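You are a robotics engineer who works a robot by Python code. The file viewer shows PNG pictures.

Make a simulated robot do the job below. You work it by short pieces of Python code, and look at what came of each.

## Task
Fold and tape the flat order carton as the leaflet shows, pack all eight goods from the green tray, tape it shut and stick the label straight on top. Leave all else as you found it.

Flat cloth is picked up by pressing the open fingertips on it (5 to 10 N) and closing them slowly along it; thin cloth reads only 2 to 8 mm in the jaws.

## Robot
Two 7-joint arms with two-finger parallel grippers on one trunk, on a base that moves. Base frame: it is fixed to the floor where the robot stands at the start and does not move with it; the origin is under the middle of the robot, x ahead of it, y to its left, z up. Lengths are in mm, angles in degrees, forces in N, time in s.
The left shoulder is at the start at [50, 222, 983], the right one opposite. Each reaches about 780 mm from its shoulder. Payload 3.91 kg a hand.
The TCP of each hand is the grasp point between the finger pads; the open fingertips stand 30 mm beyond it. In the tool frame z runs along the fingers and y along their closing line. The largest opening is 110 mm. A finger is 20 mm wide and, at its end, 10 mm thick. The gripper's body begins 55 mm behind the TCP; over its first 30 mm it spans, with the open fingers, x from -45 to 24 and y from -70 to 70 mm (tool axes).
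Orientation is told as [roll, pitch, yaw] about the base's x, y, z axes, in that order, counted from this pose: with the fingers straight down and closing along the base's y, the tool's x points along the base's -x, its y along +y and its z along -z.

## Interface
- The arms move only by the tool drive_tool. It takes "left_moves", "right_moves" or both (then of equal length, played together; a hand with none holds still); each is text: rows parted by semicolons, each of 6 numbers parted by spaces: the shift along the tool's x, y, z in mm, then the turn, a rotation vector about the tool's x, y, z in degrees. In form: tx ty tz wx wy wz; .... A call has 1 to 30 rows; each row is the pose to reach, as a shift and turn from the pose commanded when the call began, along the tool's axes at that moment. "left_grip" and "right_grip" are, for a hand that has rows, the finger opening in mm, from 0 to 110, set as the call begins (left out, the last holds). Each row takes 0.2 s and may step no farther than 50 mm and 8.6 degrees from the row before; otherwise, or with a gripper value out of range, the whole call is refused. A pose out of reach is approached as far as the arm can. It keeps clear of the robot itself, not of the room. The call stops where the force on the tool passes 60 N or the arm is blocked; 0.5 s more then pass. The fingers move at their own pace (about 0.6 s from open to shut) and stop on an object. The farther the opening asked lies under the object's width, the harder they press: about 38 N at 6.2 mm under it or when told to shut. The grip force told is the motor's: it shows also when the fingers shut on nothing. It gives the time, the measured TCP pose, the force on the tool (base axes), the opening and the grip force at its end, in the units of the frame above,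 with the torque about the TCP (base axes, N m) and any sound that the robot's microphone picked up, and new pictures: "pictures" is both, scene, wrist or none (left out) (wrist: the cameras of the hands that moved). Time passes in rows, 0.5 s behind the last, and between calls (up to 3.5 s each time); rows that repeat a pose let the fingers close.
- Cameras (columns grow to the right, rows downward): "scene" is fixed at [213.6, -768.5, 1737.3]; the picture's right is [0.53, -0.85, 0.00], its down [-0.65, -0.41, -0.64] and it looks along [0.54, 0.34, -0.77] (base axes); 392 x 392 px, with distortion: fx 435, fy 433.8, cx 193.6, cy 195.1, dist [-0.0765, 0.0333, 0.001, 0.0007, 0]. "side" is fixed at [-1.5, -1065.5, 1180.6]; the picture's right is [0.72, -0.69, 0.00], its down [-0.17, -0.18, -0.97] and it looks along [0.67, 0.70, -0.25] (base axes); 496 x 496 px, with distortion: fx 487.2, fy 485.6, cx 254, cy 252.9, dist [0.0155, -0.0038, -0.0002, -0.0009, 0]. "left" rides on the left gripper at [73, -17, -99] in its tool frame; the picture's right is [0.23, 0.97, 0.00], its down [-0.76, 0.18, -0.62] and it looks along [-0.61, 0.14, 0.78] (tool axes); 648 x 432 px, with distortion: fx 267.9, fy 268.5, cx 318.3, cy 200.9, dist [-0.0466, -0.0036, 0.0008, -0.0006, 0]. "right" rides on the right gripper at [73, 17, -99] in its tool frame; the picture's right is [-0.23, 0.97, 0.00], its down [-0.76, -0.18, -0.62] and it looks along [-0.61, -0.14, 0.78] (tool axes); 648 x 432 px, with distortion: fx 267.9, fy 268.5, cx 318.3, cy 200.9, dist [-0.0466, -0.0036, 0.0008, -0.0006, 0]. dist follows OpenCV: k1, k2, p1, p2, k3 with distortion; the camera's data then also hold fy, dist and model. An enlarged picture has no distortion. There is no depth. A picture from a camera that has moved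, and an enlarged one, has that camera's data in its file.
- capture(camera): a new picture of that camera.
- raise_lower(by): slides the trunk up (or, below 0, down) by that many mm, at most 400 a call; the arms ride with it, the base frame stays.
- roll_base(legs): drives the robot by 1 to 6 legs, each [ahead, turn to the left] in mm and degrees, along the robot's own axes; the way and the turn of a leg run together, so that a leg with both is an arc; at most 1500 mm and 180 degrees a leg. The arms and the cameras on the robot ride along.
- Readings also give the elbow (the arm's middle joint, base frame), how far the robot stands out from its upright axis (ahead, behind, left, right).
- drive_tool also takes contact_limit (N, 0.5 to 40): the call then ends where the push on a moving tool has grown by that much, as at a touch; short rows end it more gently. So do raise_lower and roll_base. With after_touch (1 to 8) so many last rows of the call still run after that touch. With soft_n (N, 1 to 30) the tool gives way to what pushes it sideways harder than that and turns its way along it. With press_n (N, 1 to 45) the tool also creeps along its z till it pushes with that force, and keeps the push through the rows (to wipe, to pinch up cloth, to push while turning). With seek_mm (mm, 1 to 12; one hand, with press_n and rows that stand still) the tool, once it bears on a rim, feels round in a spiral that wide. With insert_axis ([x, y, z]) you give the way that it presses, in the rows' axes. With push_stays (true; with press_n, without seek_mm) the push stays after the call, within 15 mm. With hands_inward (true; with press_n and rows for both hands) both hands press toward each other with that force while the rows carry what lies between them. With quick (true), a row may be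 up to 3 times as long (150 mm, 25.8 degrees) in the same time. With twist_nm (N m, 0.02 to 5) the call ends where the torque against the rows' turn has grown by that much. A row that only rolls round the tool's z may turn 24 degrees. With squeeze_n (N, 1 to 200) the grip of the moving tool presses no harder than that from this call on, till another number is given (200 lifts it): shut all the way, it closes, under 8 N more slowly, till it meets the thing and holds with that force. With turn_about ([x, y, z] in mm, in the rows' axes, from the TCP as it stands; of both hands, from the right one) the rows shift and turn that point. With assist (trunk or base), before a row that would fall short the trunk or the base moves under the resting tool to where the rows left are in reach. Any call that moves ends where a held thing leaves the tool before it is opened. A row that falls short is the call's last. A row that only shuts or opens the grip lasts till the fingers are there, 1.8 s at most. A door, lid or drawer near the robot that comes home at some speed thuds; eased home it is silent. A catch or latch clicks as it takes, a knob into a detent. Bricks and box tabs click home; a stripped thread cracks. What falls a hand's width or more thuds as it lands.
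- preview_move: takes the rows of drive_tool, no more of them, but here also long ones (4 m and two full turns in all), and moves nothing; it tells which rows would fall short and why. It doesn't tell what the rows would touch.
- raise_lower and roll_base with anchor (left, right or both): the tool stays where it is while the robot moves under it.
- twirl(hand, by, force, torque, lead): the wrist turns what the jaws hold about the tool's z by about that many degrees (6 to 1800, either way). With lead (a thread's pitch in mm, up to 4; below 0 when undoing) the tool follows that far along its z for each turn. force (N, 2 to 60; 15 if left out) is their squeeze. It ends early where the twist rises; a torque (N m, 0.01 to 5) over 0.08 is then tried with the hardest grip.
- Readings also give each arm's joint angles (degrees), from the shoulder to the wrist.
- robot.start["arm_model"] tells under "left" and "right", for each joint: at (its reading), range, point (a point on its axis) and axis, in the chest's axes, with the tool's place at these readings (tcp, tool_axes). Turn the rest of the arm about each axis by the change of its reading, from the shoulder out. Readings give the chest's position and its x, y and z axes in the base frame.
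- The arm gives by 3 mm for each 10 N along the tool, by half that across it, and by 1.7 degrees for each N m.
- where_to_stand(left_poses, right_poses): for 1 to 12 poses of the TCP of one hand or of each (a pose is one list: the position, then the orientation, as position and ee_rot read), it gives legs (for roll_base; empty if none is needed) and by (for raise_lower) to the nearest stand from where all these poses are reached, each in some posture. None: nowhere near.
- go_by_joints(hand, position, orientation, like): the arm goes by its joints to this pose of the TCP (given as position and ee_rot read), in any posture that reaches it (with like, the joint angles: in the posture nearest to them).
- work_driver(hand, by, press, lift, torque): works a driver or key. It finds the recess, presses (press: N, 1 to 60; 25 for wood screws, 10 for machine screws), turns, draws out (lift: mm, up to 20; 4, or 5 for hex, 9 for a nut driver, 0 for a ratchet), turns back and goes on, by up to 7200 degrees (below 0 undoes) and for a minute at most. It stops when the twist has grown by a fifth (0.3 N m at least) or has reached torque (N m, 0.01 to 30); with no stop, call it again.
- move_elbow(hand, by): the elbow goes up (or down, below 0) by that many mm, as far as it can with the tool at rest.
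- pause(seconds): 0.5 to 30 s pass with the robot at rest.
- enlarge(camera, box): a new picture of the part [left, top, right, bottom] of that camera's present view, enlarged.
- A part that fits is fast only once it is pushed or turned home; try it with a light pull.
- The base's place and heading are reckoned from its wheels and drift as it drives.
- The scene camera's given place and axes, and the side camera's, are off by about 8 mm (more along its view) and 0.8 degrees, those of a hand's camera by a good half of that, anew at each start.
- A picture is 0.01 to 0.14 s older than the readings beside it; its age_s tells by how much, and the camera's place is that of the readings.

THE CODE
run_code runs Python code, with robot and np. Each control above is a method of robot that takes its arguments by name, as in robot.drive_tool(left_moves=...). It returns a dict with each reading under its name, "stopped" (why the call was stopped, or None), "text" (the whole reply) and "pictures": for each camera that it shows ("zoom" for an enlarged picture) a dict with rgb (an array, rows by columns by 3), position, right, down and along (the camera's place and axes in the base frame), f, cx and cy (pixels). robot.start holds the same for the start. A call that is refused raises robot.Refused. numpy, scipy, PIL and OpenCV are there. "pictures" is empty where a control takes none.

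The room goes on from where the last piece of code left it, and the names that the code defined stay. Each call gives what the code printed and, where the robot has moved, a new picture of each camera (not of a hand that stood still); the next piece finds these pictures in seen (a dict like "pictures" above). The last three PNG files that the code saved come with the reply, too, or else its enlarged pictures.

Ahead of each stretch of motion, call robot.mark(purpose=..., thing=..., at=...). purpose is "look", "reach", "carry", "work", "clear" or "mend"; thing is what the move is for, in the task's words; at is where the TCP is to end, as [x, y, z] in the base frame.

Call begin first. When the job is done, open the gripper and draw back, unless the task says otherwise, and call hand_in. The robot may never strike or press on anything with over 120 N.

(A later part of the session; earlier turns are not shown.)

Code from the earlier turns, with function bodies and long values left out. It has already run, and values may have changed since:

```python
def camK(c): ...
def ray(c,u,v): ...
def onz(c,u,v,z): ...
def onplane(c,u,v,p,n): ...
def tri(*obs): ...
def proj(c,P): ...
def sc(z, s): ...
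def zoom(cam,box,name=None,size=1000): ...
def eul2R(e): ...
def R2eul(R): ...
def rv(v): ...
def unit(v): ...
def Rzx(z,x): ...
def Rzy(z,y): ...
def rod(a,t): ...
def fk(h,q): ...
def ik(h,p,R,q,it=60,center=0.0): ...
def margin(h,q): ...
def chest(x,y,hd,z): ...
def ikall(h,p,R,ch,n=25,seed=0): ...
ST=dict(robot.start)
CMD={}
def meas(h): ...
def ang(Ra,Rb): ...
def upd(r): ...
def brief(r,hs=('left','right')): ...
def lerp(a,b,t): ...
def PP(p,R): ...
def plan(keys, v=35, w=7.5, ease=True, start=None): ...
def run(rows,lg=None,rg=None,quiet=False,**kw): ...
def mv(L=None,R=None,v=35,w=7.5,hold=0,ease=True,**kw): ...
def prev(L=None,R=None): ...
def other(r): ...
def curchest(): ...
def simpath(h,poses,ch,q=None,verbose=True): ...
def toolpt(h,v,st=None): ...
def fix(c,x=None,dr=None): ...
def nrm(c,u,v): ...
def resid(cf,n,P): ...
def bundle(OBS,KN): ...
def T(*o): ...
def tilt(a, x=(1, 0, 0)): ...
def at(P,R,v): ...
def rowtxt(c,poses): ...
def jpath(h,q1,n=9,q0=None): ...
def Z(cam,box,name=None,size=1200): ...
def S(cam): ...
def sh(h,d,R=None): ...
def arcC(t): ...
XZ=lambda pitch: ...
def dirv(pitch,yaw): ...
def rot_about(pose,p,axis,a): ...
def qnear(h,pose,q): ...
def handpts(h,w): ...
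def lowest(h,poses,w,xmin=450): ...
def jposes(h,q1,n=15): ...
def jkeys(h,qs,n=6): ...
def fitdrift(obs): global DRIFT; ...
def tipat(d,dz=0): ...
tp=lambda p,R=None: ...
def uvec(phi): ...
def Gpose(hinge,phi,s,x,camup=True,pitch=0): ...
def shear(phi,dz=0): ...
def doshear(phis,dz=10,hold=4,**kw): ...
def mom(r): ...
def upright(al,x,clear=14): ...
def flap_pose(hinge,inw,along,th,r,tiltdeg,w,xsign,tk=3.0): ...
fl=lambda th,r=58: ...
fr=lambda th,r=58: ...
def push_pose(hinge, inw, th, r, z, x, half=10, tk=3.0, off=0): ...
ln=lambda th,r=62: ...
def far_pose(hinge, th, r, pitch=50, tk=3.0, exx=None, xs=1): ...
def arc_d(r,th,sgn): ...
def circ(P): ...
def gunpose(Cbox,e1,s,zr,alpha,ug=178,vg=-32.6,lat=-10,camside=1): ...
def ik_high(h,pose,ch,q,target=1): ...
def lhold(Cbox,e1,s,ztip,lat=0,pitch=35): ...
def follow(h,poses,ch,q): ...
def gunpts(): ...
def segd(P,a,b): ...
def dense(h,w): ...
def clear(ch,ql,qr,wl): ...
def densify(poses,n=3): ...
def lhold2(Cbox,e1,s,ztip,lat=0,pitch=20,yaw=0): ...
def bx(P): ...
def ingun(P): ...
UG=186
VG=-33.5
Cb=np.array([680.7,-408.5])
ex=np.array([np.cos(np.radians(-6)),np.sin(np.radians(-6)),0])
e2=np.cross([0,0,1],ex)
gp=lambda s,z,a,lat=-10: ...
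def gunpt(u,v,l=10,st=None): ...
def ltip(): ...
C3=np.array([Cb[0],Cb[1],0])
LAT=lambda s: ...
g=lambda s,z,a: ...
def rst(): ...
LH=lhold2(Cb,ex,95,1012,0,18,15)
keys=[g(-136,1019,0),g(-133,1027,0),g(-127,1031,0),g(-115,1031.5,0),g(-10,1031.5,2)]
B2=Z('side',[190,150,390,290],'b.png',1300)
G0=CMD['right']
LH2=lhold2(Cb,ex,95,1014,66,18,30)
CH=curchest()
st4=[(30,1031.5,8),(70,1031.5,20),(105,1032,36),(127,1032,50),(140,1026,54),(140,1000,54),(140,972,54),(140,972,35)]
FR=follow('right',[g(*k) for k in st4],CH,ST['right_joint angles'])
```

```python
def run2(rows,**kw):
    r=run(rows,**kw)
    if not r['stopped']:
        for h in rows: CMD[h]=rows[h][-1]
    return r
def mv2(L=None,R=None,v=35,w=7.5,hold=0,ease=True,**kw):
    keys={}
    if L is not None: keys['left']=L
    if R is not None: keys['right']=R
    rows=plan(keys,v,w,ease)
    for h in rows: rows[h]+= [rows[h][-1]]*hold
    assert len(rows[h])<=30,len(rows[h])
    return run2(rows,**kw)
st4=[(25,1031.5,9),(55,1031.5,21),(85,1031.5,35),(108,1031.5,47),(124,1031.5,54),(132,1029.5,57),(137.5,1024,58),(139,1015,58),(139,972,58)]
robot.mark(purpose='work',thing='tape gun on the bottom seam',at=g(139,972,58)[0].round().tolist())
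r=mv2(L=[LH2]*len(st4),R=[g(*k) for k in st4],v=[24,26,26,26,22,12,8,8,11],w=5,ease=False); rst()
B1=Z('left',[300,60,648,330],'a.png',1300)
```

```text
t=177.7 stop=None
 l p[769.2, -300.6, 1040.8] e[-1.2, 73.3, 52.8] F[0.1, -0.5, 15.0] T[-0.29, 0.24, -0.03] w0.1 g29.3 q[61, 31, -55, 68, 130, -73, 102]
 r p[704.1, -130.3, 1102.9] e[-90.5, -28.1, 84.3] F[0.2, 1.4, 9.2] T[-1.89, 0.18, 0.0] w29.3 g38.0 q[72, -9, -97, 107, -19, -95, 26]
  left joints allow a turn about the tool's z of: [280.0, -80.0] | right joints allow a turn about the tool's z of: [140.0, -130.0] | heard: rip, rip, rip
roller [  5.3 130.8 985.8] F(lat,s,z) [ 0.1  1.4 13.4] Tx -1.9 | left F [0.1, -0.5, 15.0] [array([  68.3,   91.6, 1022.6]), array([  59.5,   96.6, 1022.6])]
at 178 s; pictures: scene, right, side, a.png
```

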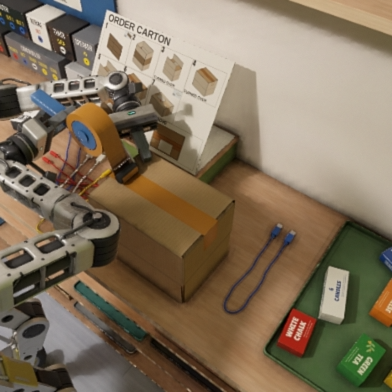

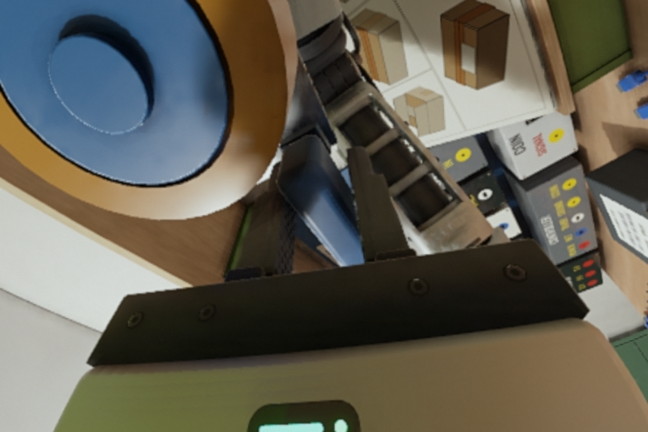

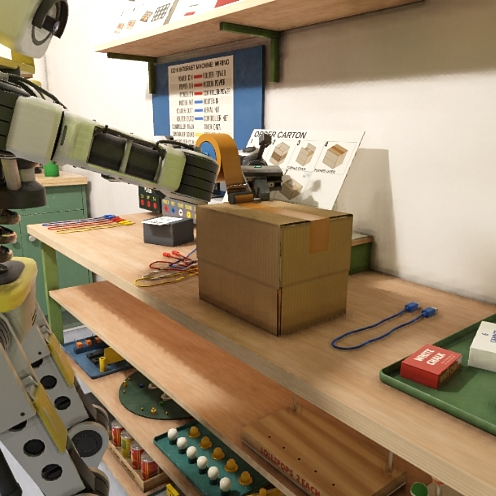

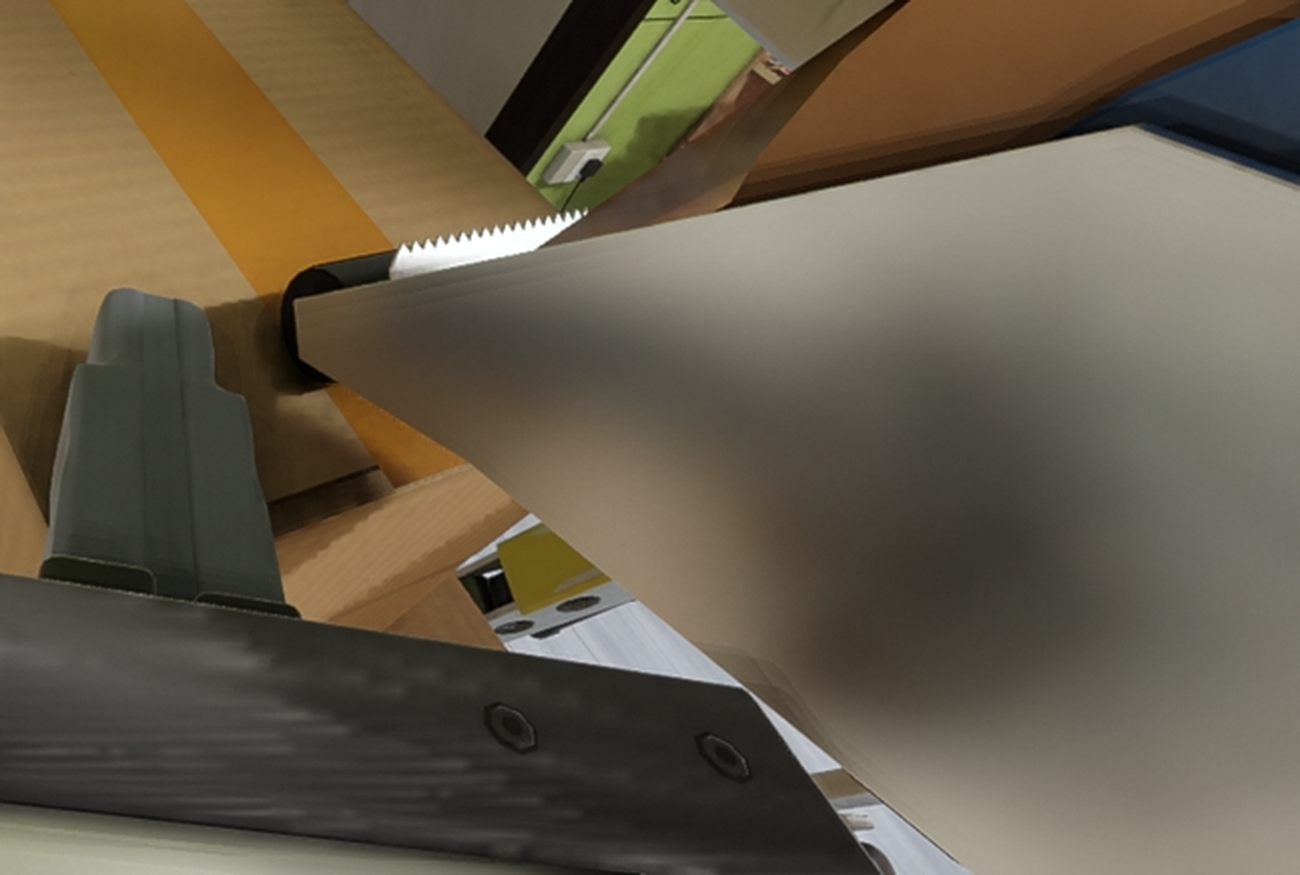

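```python
D1=Z('scene',[30,80,180,230],'a.png',1200)
D2=Z('side',[170,115,300,245],'b.png',1300)
D3=Z('right',[0,0,440,300],'c.png',1300)
print('tape far edge',[bx(onz(fix(B1),u,v,1023.5)) for u,v in((55,5),(250,285),(330,392),(380,465))],'flap end',bx(onz(fix(B1),378,466,1023.5)),bx(onz(fix(B1),270,502,1023.5)),'tape end',bx(onz(fix(B1),395,488,1019)))
print('roller far face',bx(onplane(fix(B1),315,328,C3+ex*26,ex)),'blade',bx(onplane(fix(B1),402,246,C3+ex*24,ex)),bx(onplane(fix(B1),586,210,C3+ex*-26,ex)))
```

```text
tape far edge [array([  23.4,  -45.5, 1023.5]), array([  24.4,   76.1, 1023.5]), array([  23.4,  109.5, 1023.5]), array([  23.8,  129. , 1023.5])] flap end [  24.4  129.1 1023.5] [  51.4  128.8 1023.5] tape end [  20.   133.2 1019. ]
roller far face [  26.    99.5 1033.8] blade [  24.   105.5 1060.5] [ -26.   105.9 1061.1]
at 178 s; pictures: a.png, b.png, c.png
```

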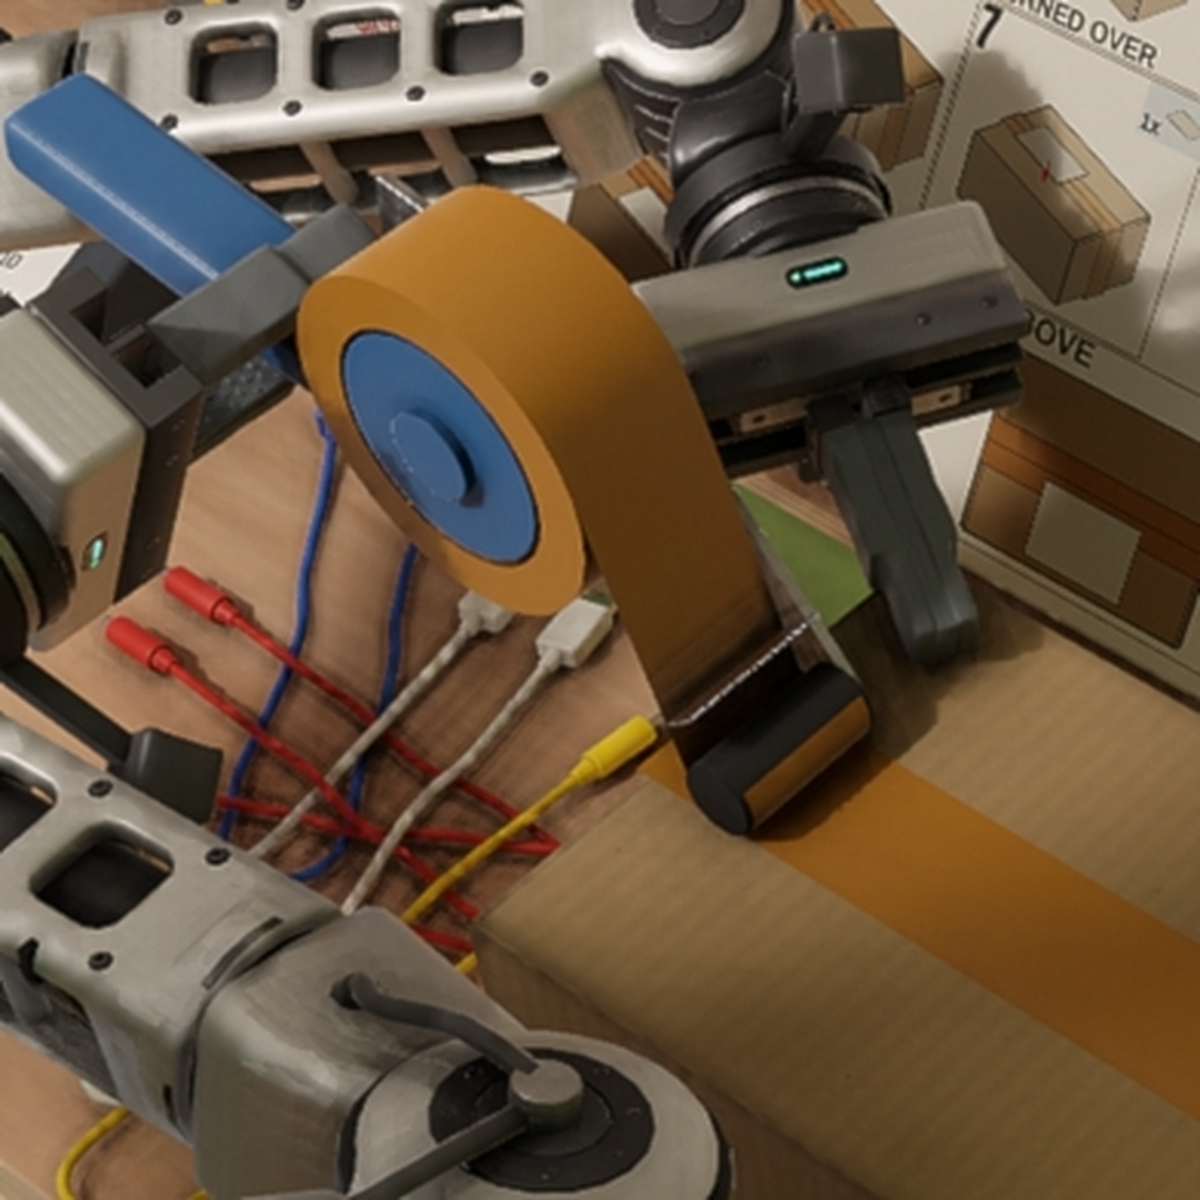

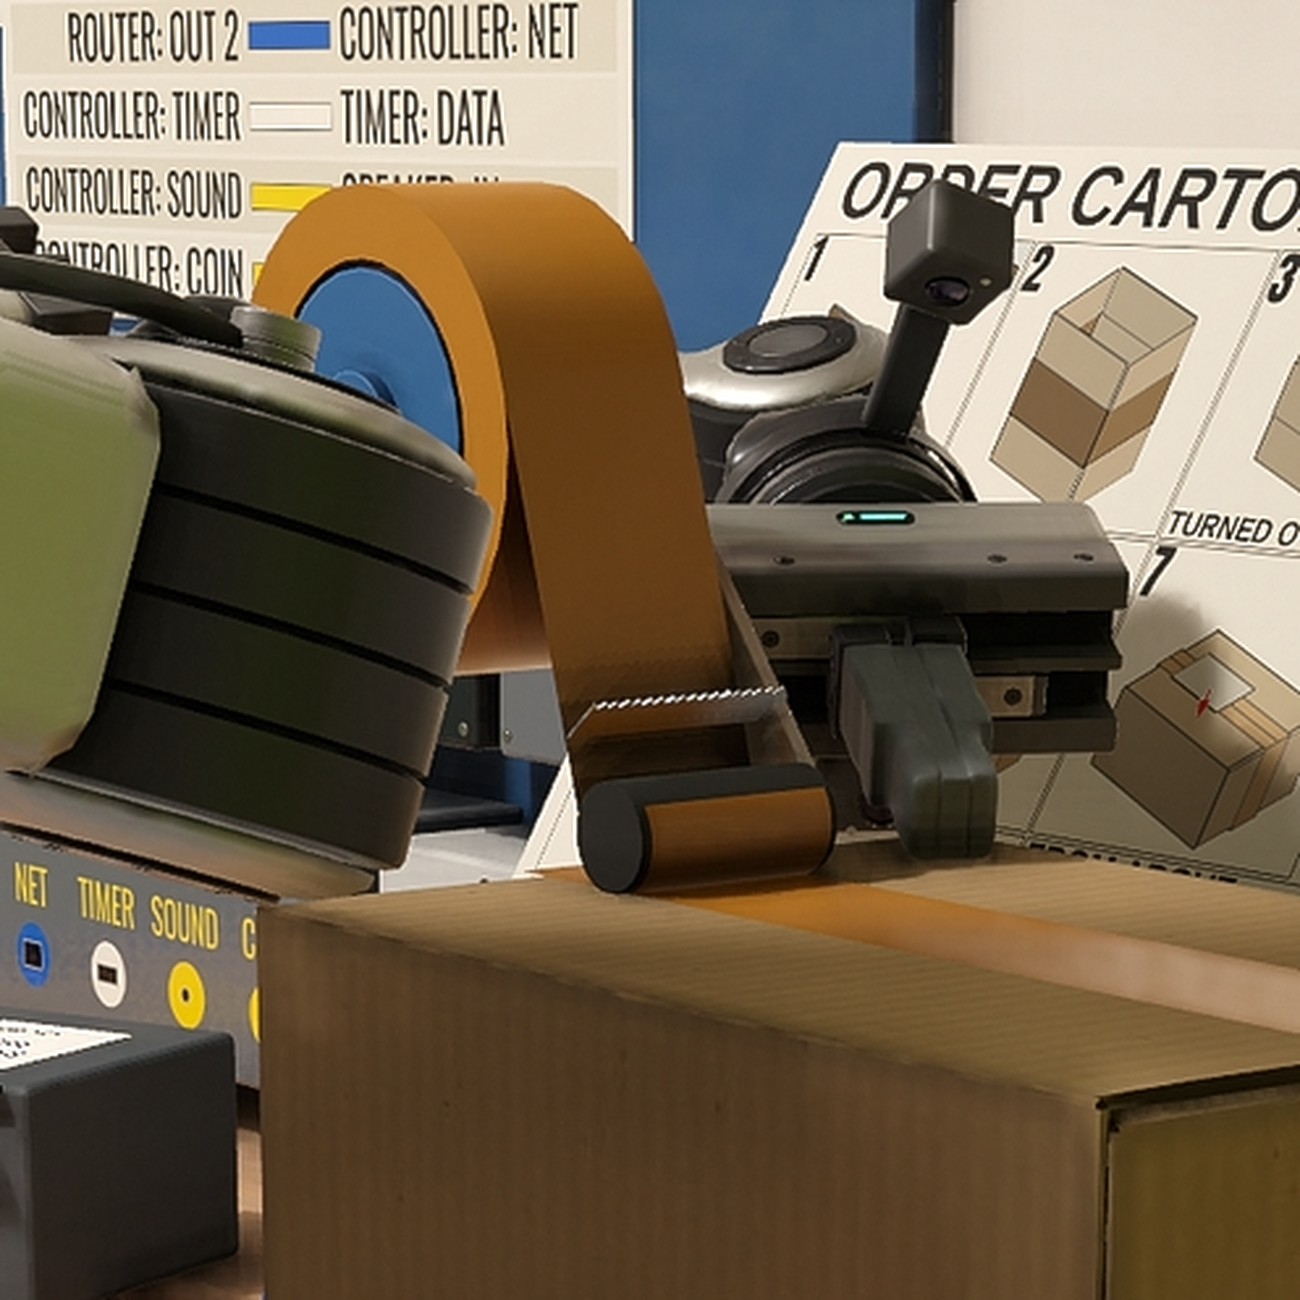

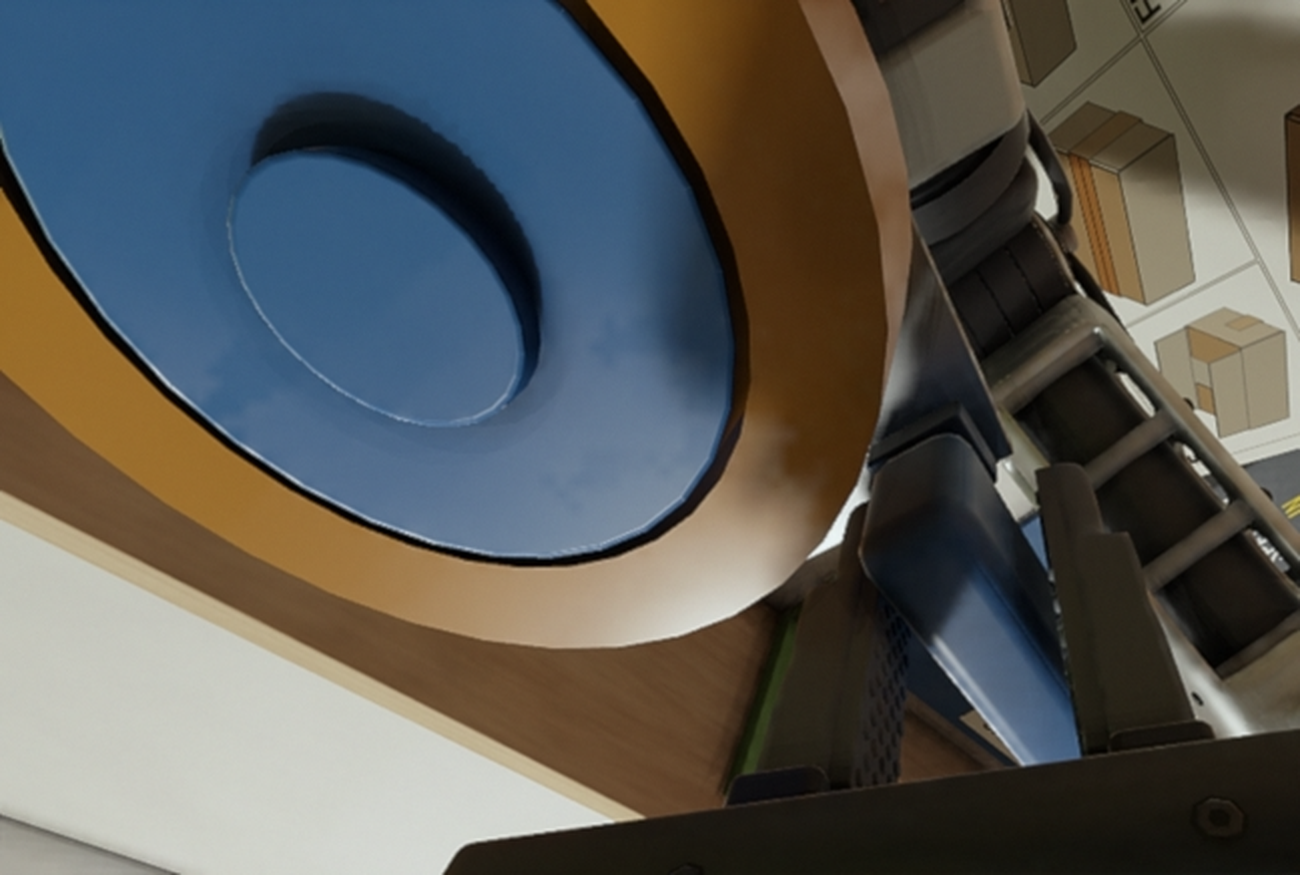

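```python
robot.mark(purpose='mend',thing='tape gun, twisted in the grip',at=g(126,1034,57)[0].round().tolist())
r=mv2(L=[LH2]*2,R=[g(134,1015,58),g(126,1034,57)],v=[11,8],w=5,ease=False,hold=1); rst()
B1=Z('left',[300,60,648,330],'a.png',1300)
D3=Z('right',[0,0,440,300],'c.png',1300)
```

```text
!! off target right [ 2.  -4.  -0.5] 0.5408346663475994
t=180.2 stop=None
 l p[769.5, -301.0, 1040.8] e[-1.2, 73.3, 52.8] F[0.1, -0.3, 15.1] T[-0.32, 0.22, 0.03] w0.1 g28.5 q[61, 31, -55, 68, 130, -73, 102]
 r p[705.3, -149.7, 1162.9] e[-90.1, -32.6, 83.7] F[-0.2, 0.0, 1.7] T[-0.43, 0.09, -0.08] w22.0 g37.8 q[76, -7, -88, 112, -12, -96, 24]
  left joints allow a turn about the tool's z of: [280.0, -80.0] | right joints allow a turn about the tool's z of: [140.0, -160.0] | heard: rip
roller [   6.7  121.2 1034.5] F(lat,s,z) [-0.2 -0.   5.9] Tx -0.44 | left F [0.1, -0.3, 15.1] [array([  68.6,   91.2, 1022.6]), array([  59.8,   96.3, 1022.6])]
at 180 s; pictures: scene, right, side, a.png, c.png
```

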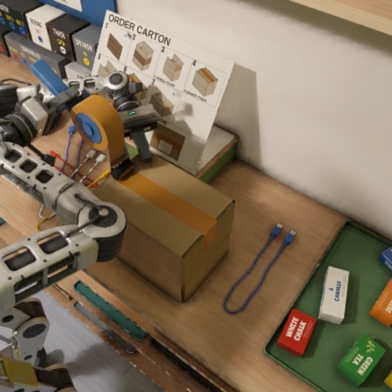

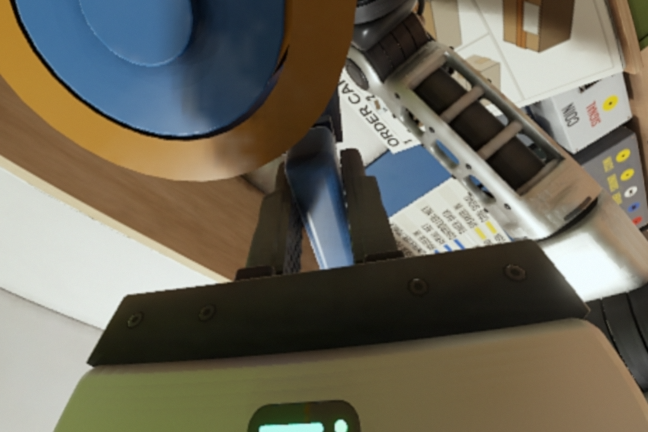

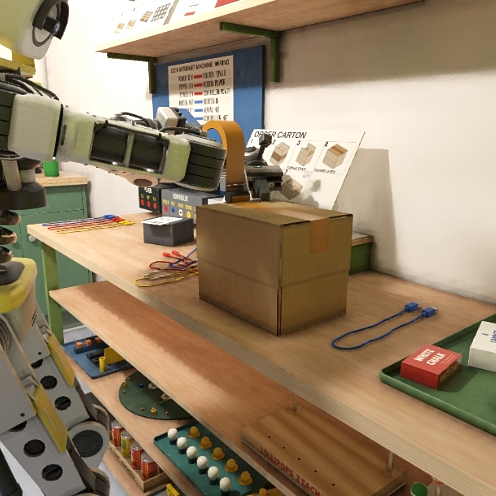

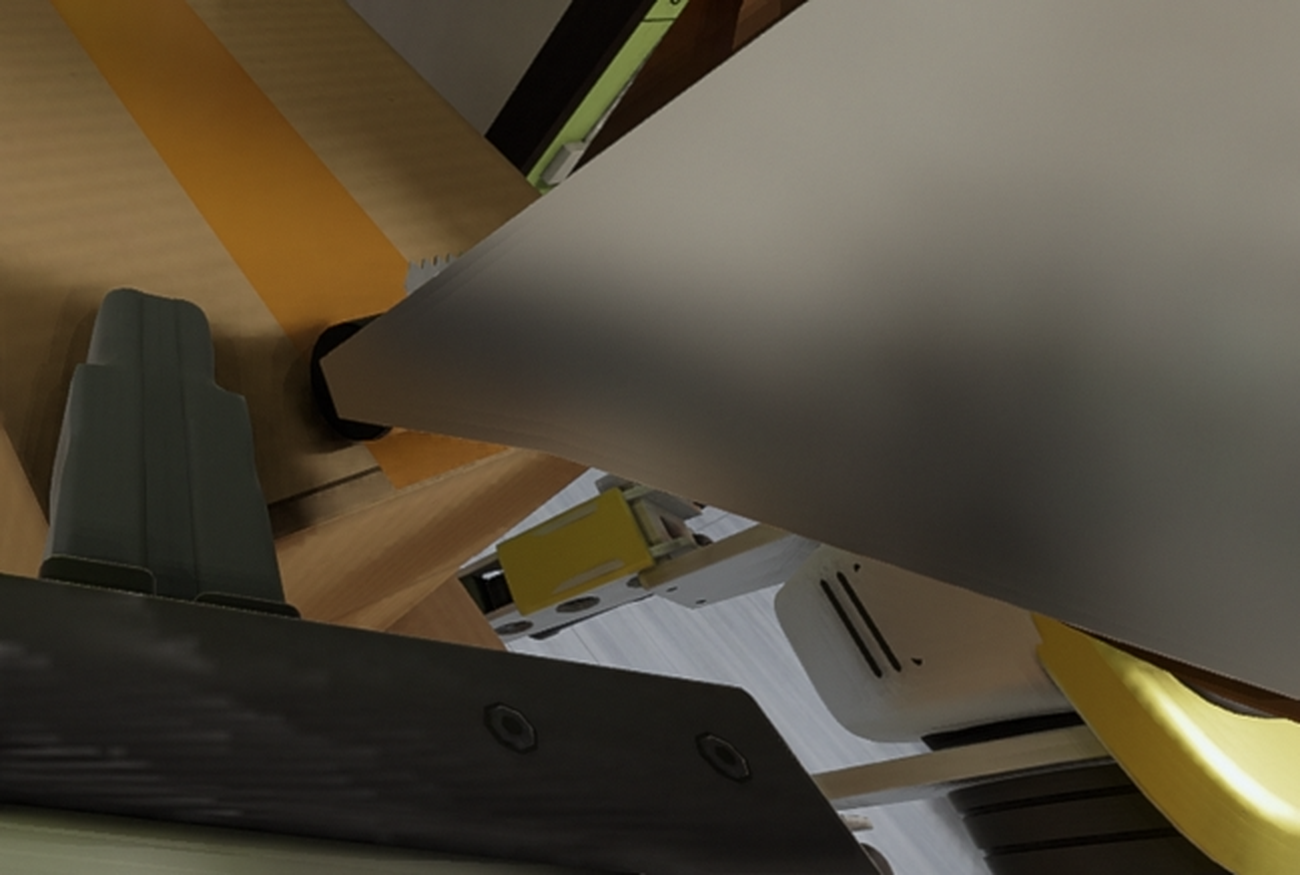

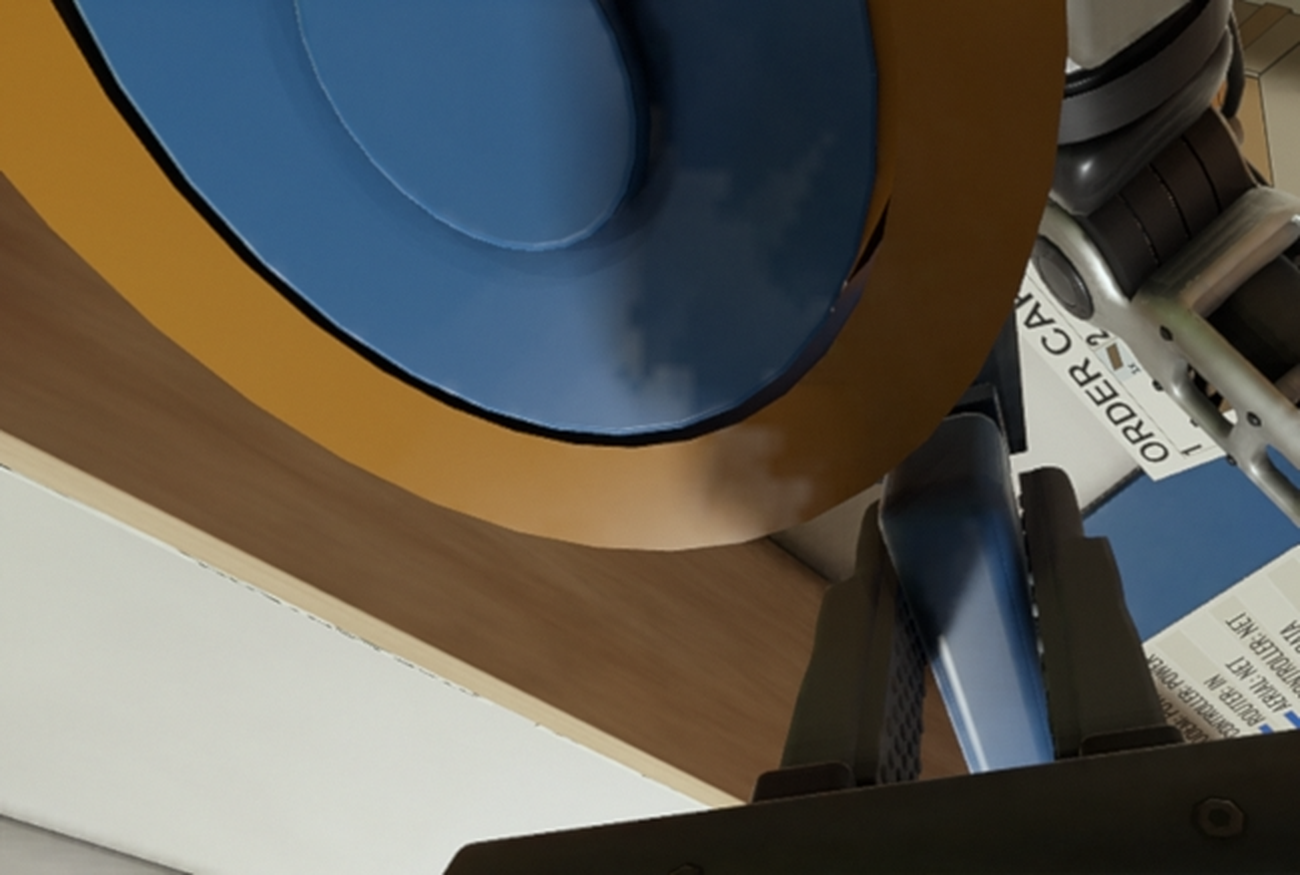

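```python
D1=Z('scene',[30,80,180,230],'a.png',1200)
D2=Z('side',[170,115,300,245],'b.png',1300)
print('roller far face',bx(onplane(fix(B1),349,380,C3+ex*25,ex)),bx(onz(fix(B1),349,380,1035)))
for c in (D1,D2): print('model roller near',proj(fix(c),gunpt(0,0,-16)),'hub',proj(fix(c),gunpt(104.8,-59.5,-18)),'end',proj(fix(c),gunpt(292,-32.4,10)))
```

```text
roller far face [  25.   112.  1031.6] [  28.4  114.  1035. ]
model roller near [[678.1 751.2]] hub [[468.8 381.6]] end [[  53.5 -160.1]]
model roller near [[574.7 818.5]] hub [[414.2 300.2]] end [[115.5 -54.9]]
at 180 s; pictures: a.png, b.png
```

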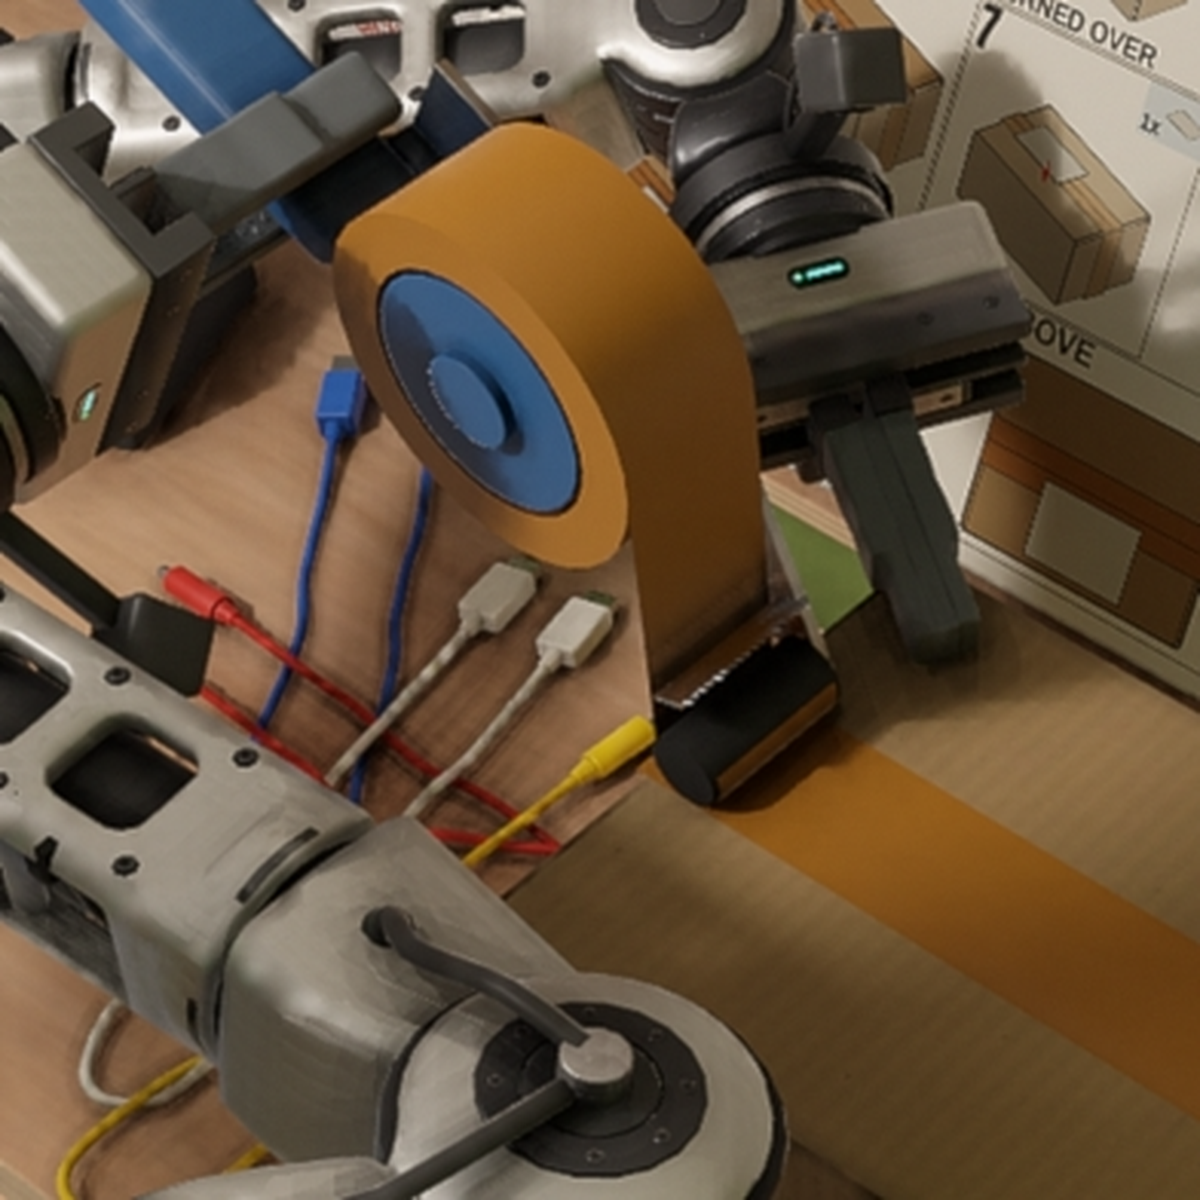

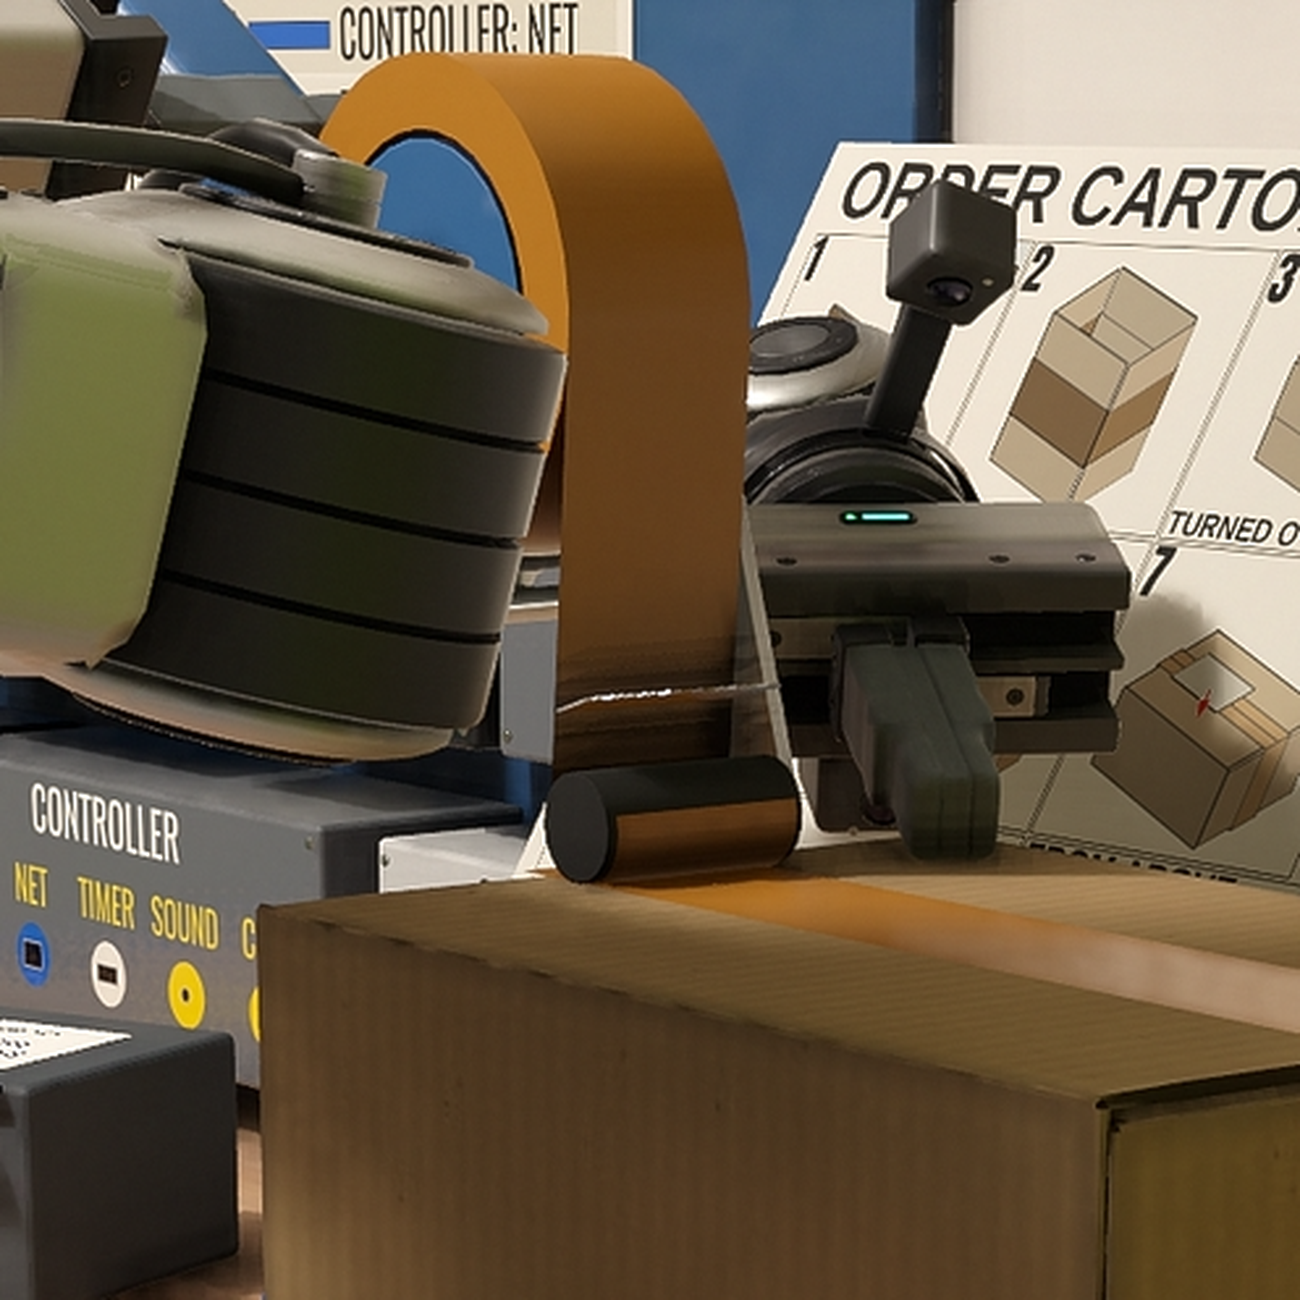

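```python
Pn=T((D1,684,768),(D2,578,826)); Pn=Pn[0] if isinstance(Pn,tuple) else Pn
print('near face',bx(Pn),bx(onz(fix(D1),684,768,1034.5)),bx(onplane(fix(D2),578,826,C3+ex*-26,ex)))
Pr=C3+ex*0+e2*114+[0,0,1034.5]
p,R=meas('right'); R0=gunpose([0,0],[1,0,0],0,0,0,ug=UG,vg=VG)
w=R0[1]@(R.T@(Pr-p))+R0[0]; print('roller in old gun frame (u,v,lat)',w[[2,1,0]])
hub=onplane(fix(D1),467,402,C3+ex*-29,ex); print('hub',bx(hub),'model',bx(gunpt(104.8,-59.5,-18)))
d=bx(hub)-bx(Pr); print('hub dist',np.hypot(d[1],d[2]),'alpha',np.degrees(np.arctan2(d[1],d[2]))+29.6)
```

```text
near face [ -22.3  116.1 1033.7] [ -22.9  115.6 1034.5] [ -26.   110.7 1034.7]
roller in old gun frame (u,v,lat) [-6.1 -4.  -6.7]
hub [ -29.   169.2 1144. ] model [ -21.1  177.7 1141. ]
hub dist 122.6266284295544 alpha 56.35311104718376
at 180 s; pictures: none, as the robot has not moved
```

```python
UG=192; GP=gunpts()
robot.mark(purpose='work',thing='tape gun on the bottom seam',at=g(142,972,58)[0].round().tolist())
ks=[(138,1031.5,58),(146,1028,58),(149,1021,58),(147,1010,58)]
r=mv2(L=[LH2]*4,R=[g(*k) for k in ks],v=[9,6,6,6],w=5,ease=False); rst()
B1=Z('left',[300,60,648,330],'a.png',1300)
D1=Z('scene',[30,80,180,230],'b.png',1200)
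```

```text
t=182.1 stop=None
 l p[769.7, -300.8, 1040.8] e[-1.2, 73.4, 52.9] F[-0.5, -0.9, 14.1] T[-0.31, 0.24, -0.03] w0.1 g29.9 q[61, 31, -55, 68, 130, -73, 102]
 r p[707.2, -119.1, 1139.3] e[-90.2, -32.7, 84.2] F[0.5, 2.9, -4.2] T[0.54, 0.01, 0.0] w22.0 g38.6 q[74, -12, -91, 107, -16, -96, 26]
  left joints allow a turn about the tool's z of: [280.0, -80.0] | right joints allow a turn about the tool's z of: [140.0, -130.0]
roller [   6.7  147.1 1007.4] F(lat,s,z) [0.2 2.9 0. ] Tx 0.54 | left F [-0.5, -0.9, 14.1] [array([  68.8,   91.4, 1022.7]), array([  60. ,   96.4, 1022.6])]
at 182 s; pictures: scene, right, side, a.png, b.png
```

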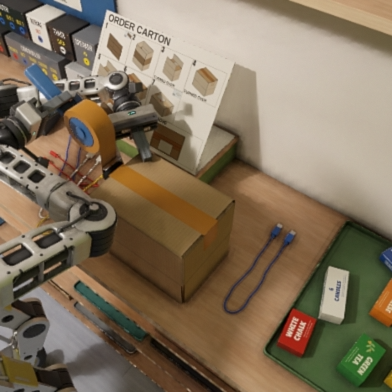

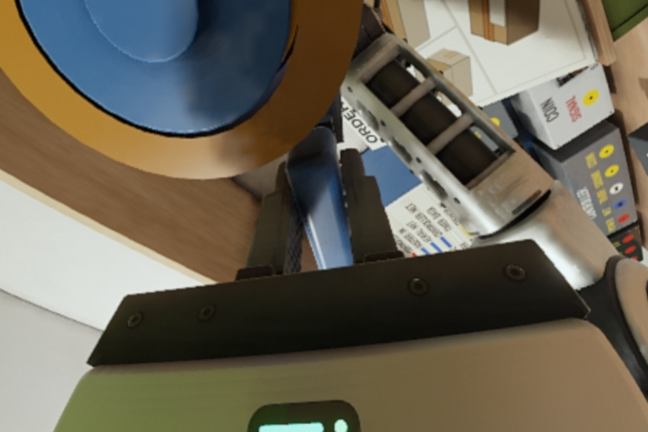

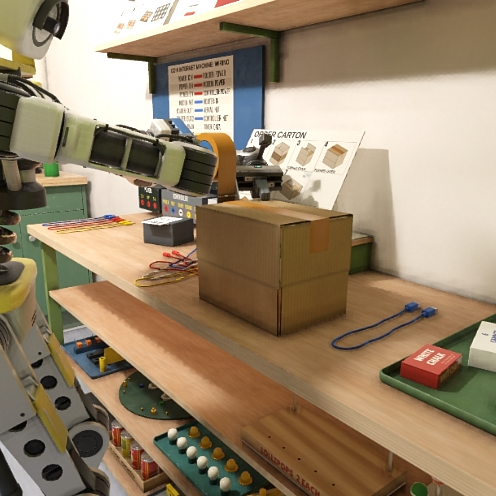

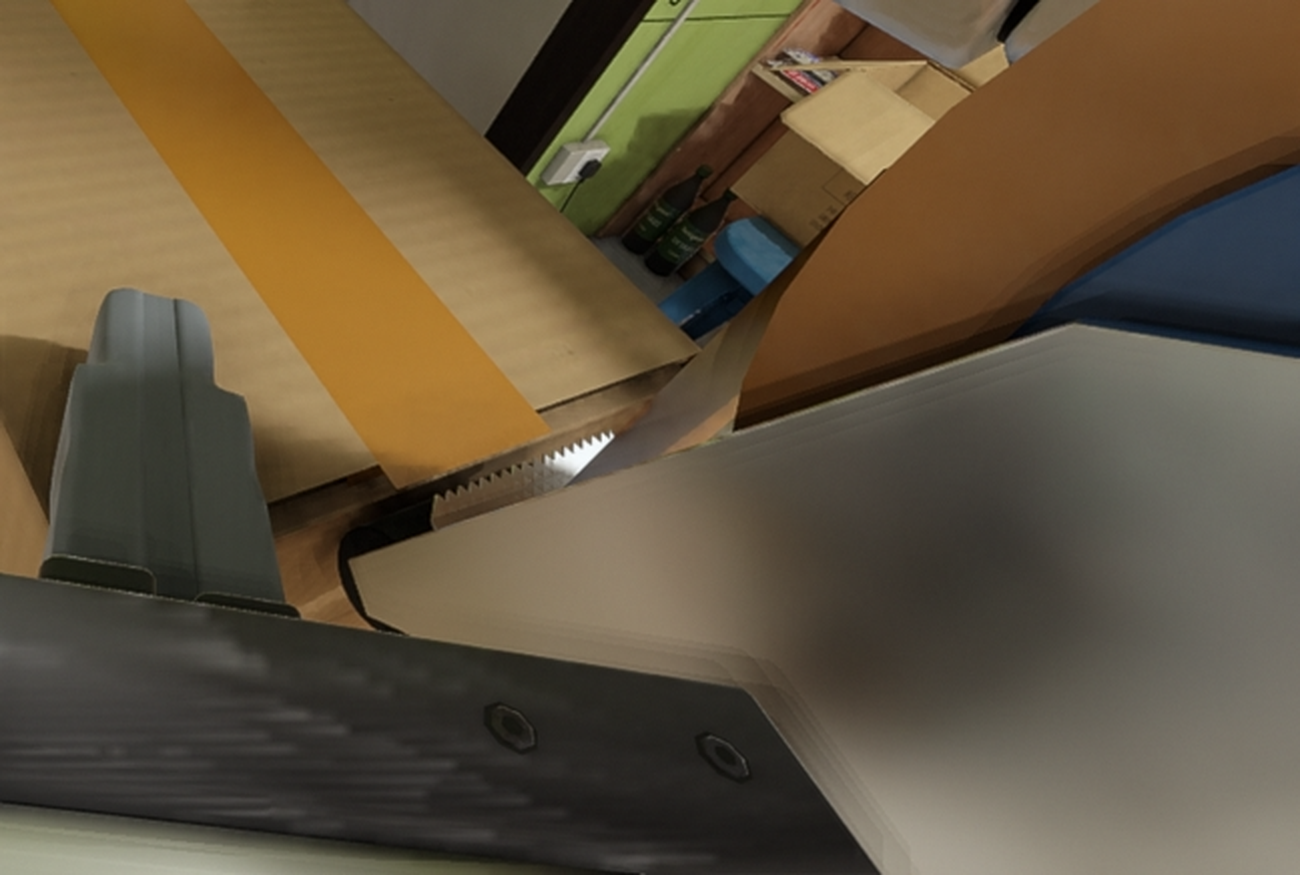

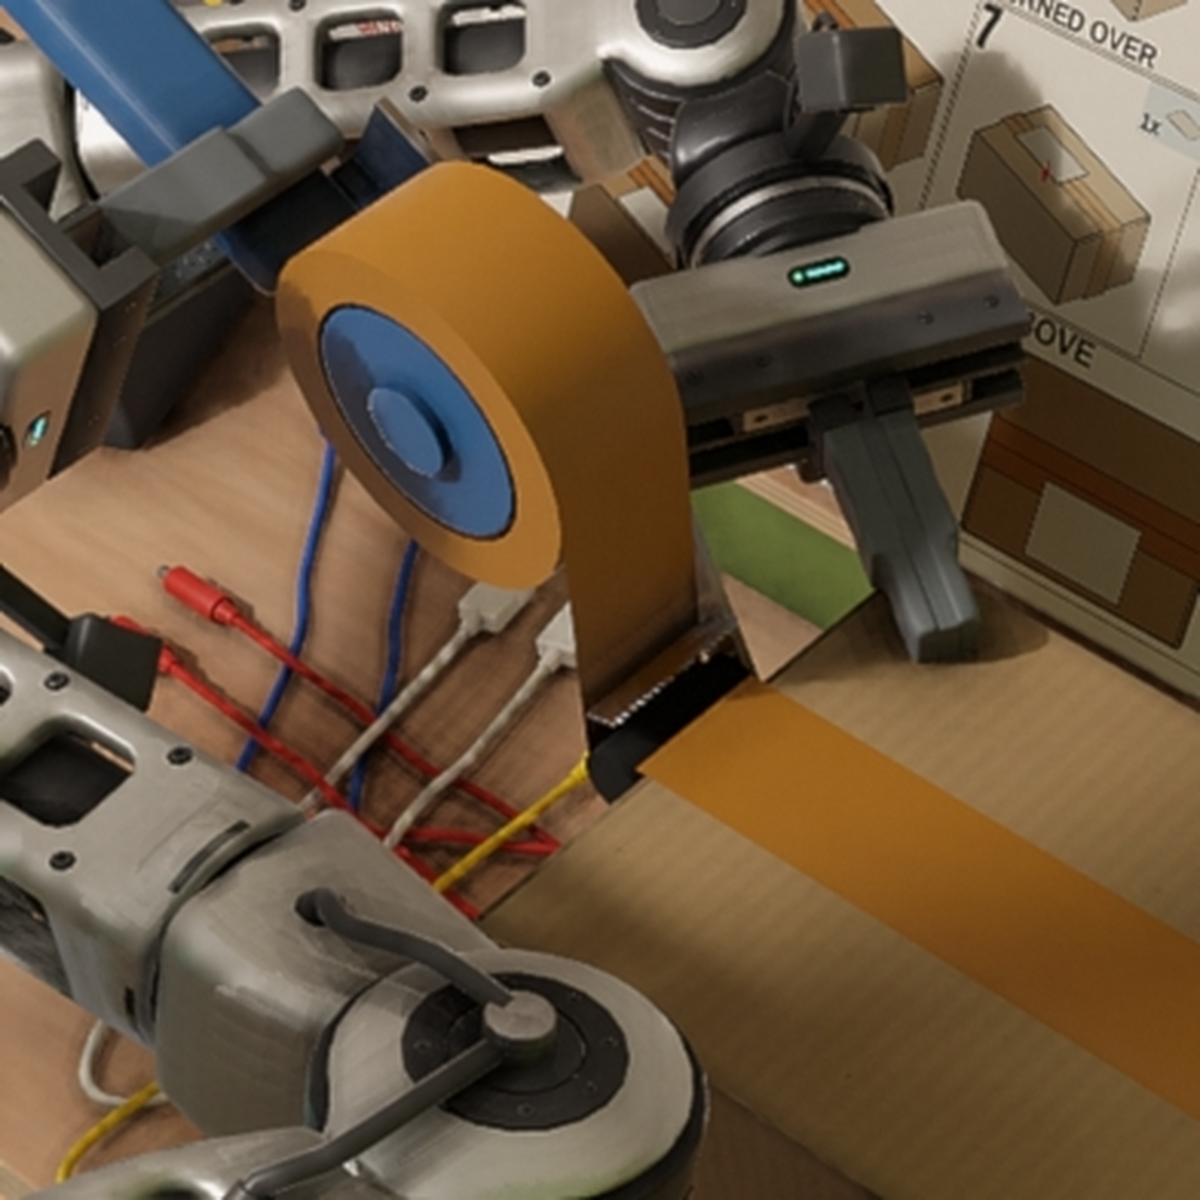

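```python
ks=[(145,1002,58),(145,964,58)]
r=mv2(L=[LH2]*2,R=[g(*k) for k in ks],v=[8,10],w=5,ease=False); rst()
B1=Z('left',[300,60,648,330],'a.png',1300)
```

```text
t=183.4 stop=None
 l p[769.7, -300.7, 1040.8] e[-1.2, 73.4, 52.9] F[-0.1, 0.4, 14.4] T[-0.36, 0.22, 0.02] w0.1 g29.7 q[61, 31, -55, 68, 130, -73, 102]
 r p[705.7, -120.8, 1093.5] e[-90.4, -33.2, 84.3] F[0.6, 4.6, -3.8] T[0.77, -0.04, 0.02] w22.0 g38.1 q[70, -11, -97, 105, -20, -94, 31]
  left joints allow a turn about the tool's z of: [280.0, -80.0] | right joints allow a turn about the tool's z of: [140.0, -240.0] | heard: rip
roller [  5.8 146.4 960.4] F(lat,s,z) [0.1 4.6 0.4] Tx 0.77 | left F [-0.1, 0.4, 14.4] [array([  68.8,   91.5, 1022.7]), array([  60. ,   96.5, 1022.6])]
at 183 s; pictures: scene, right, side, a.png
```

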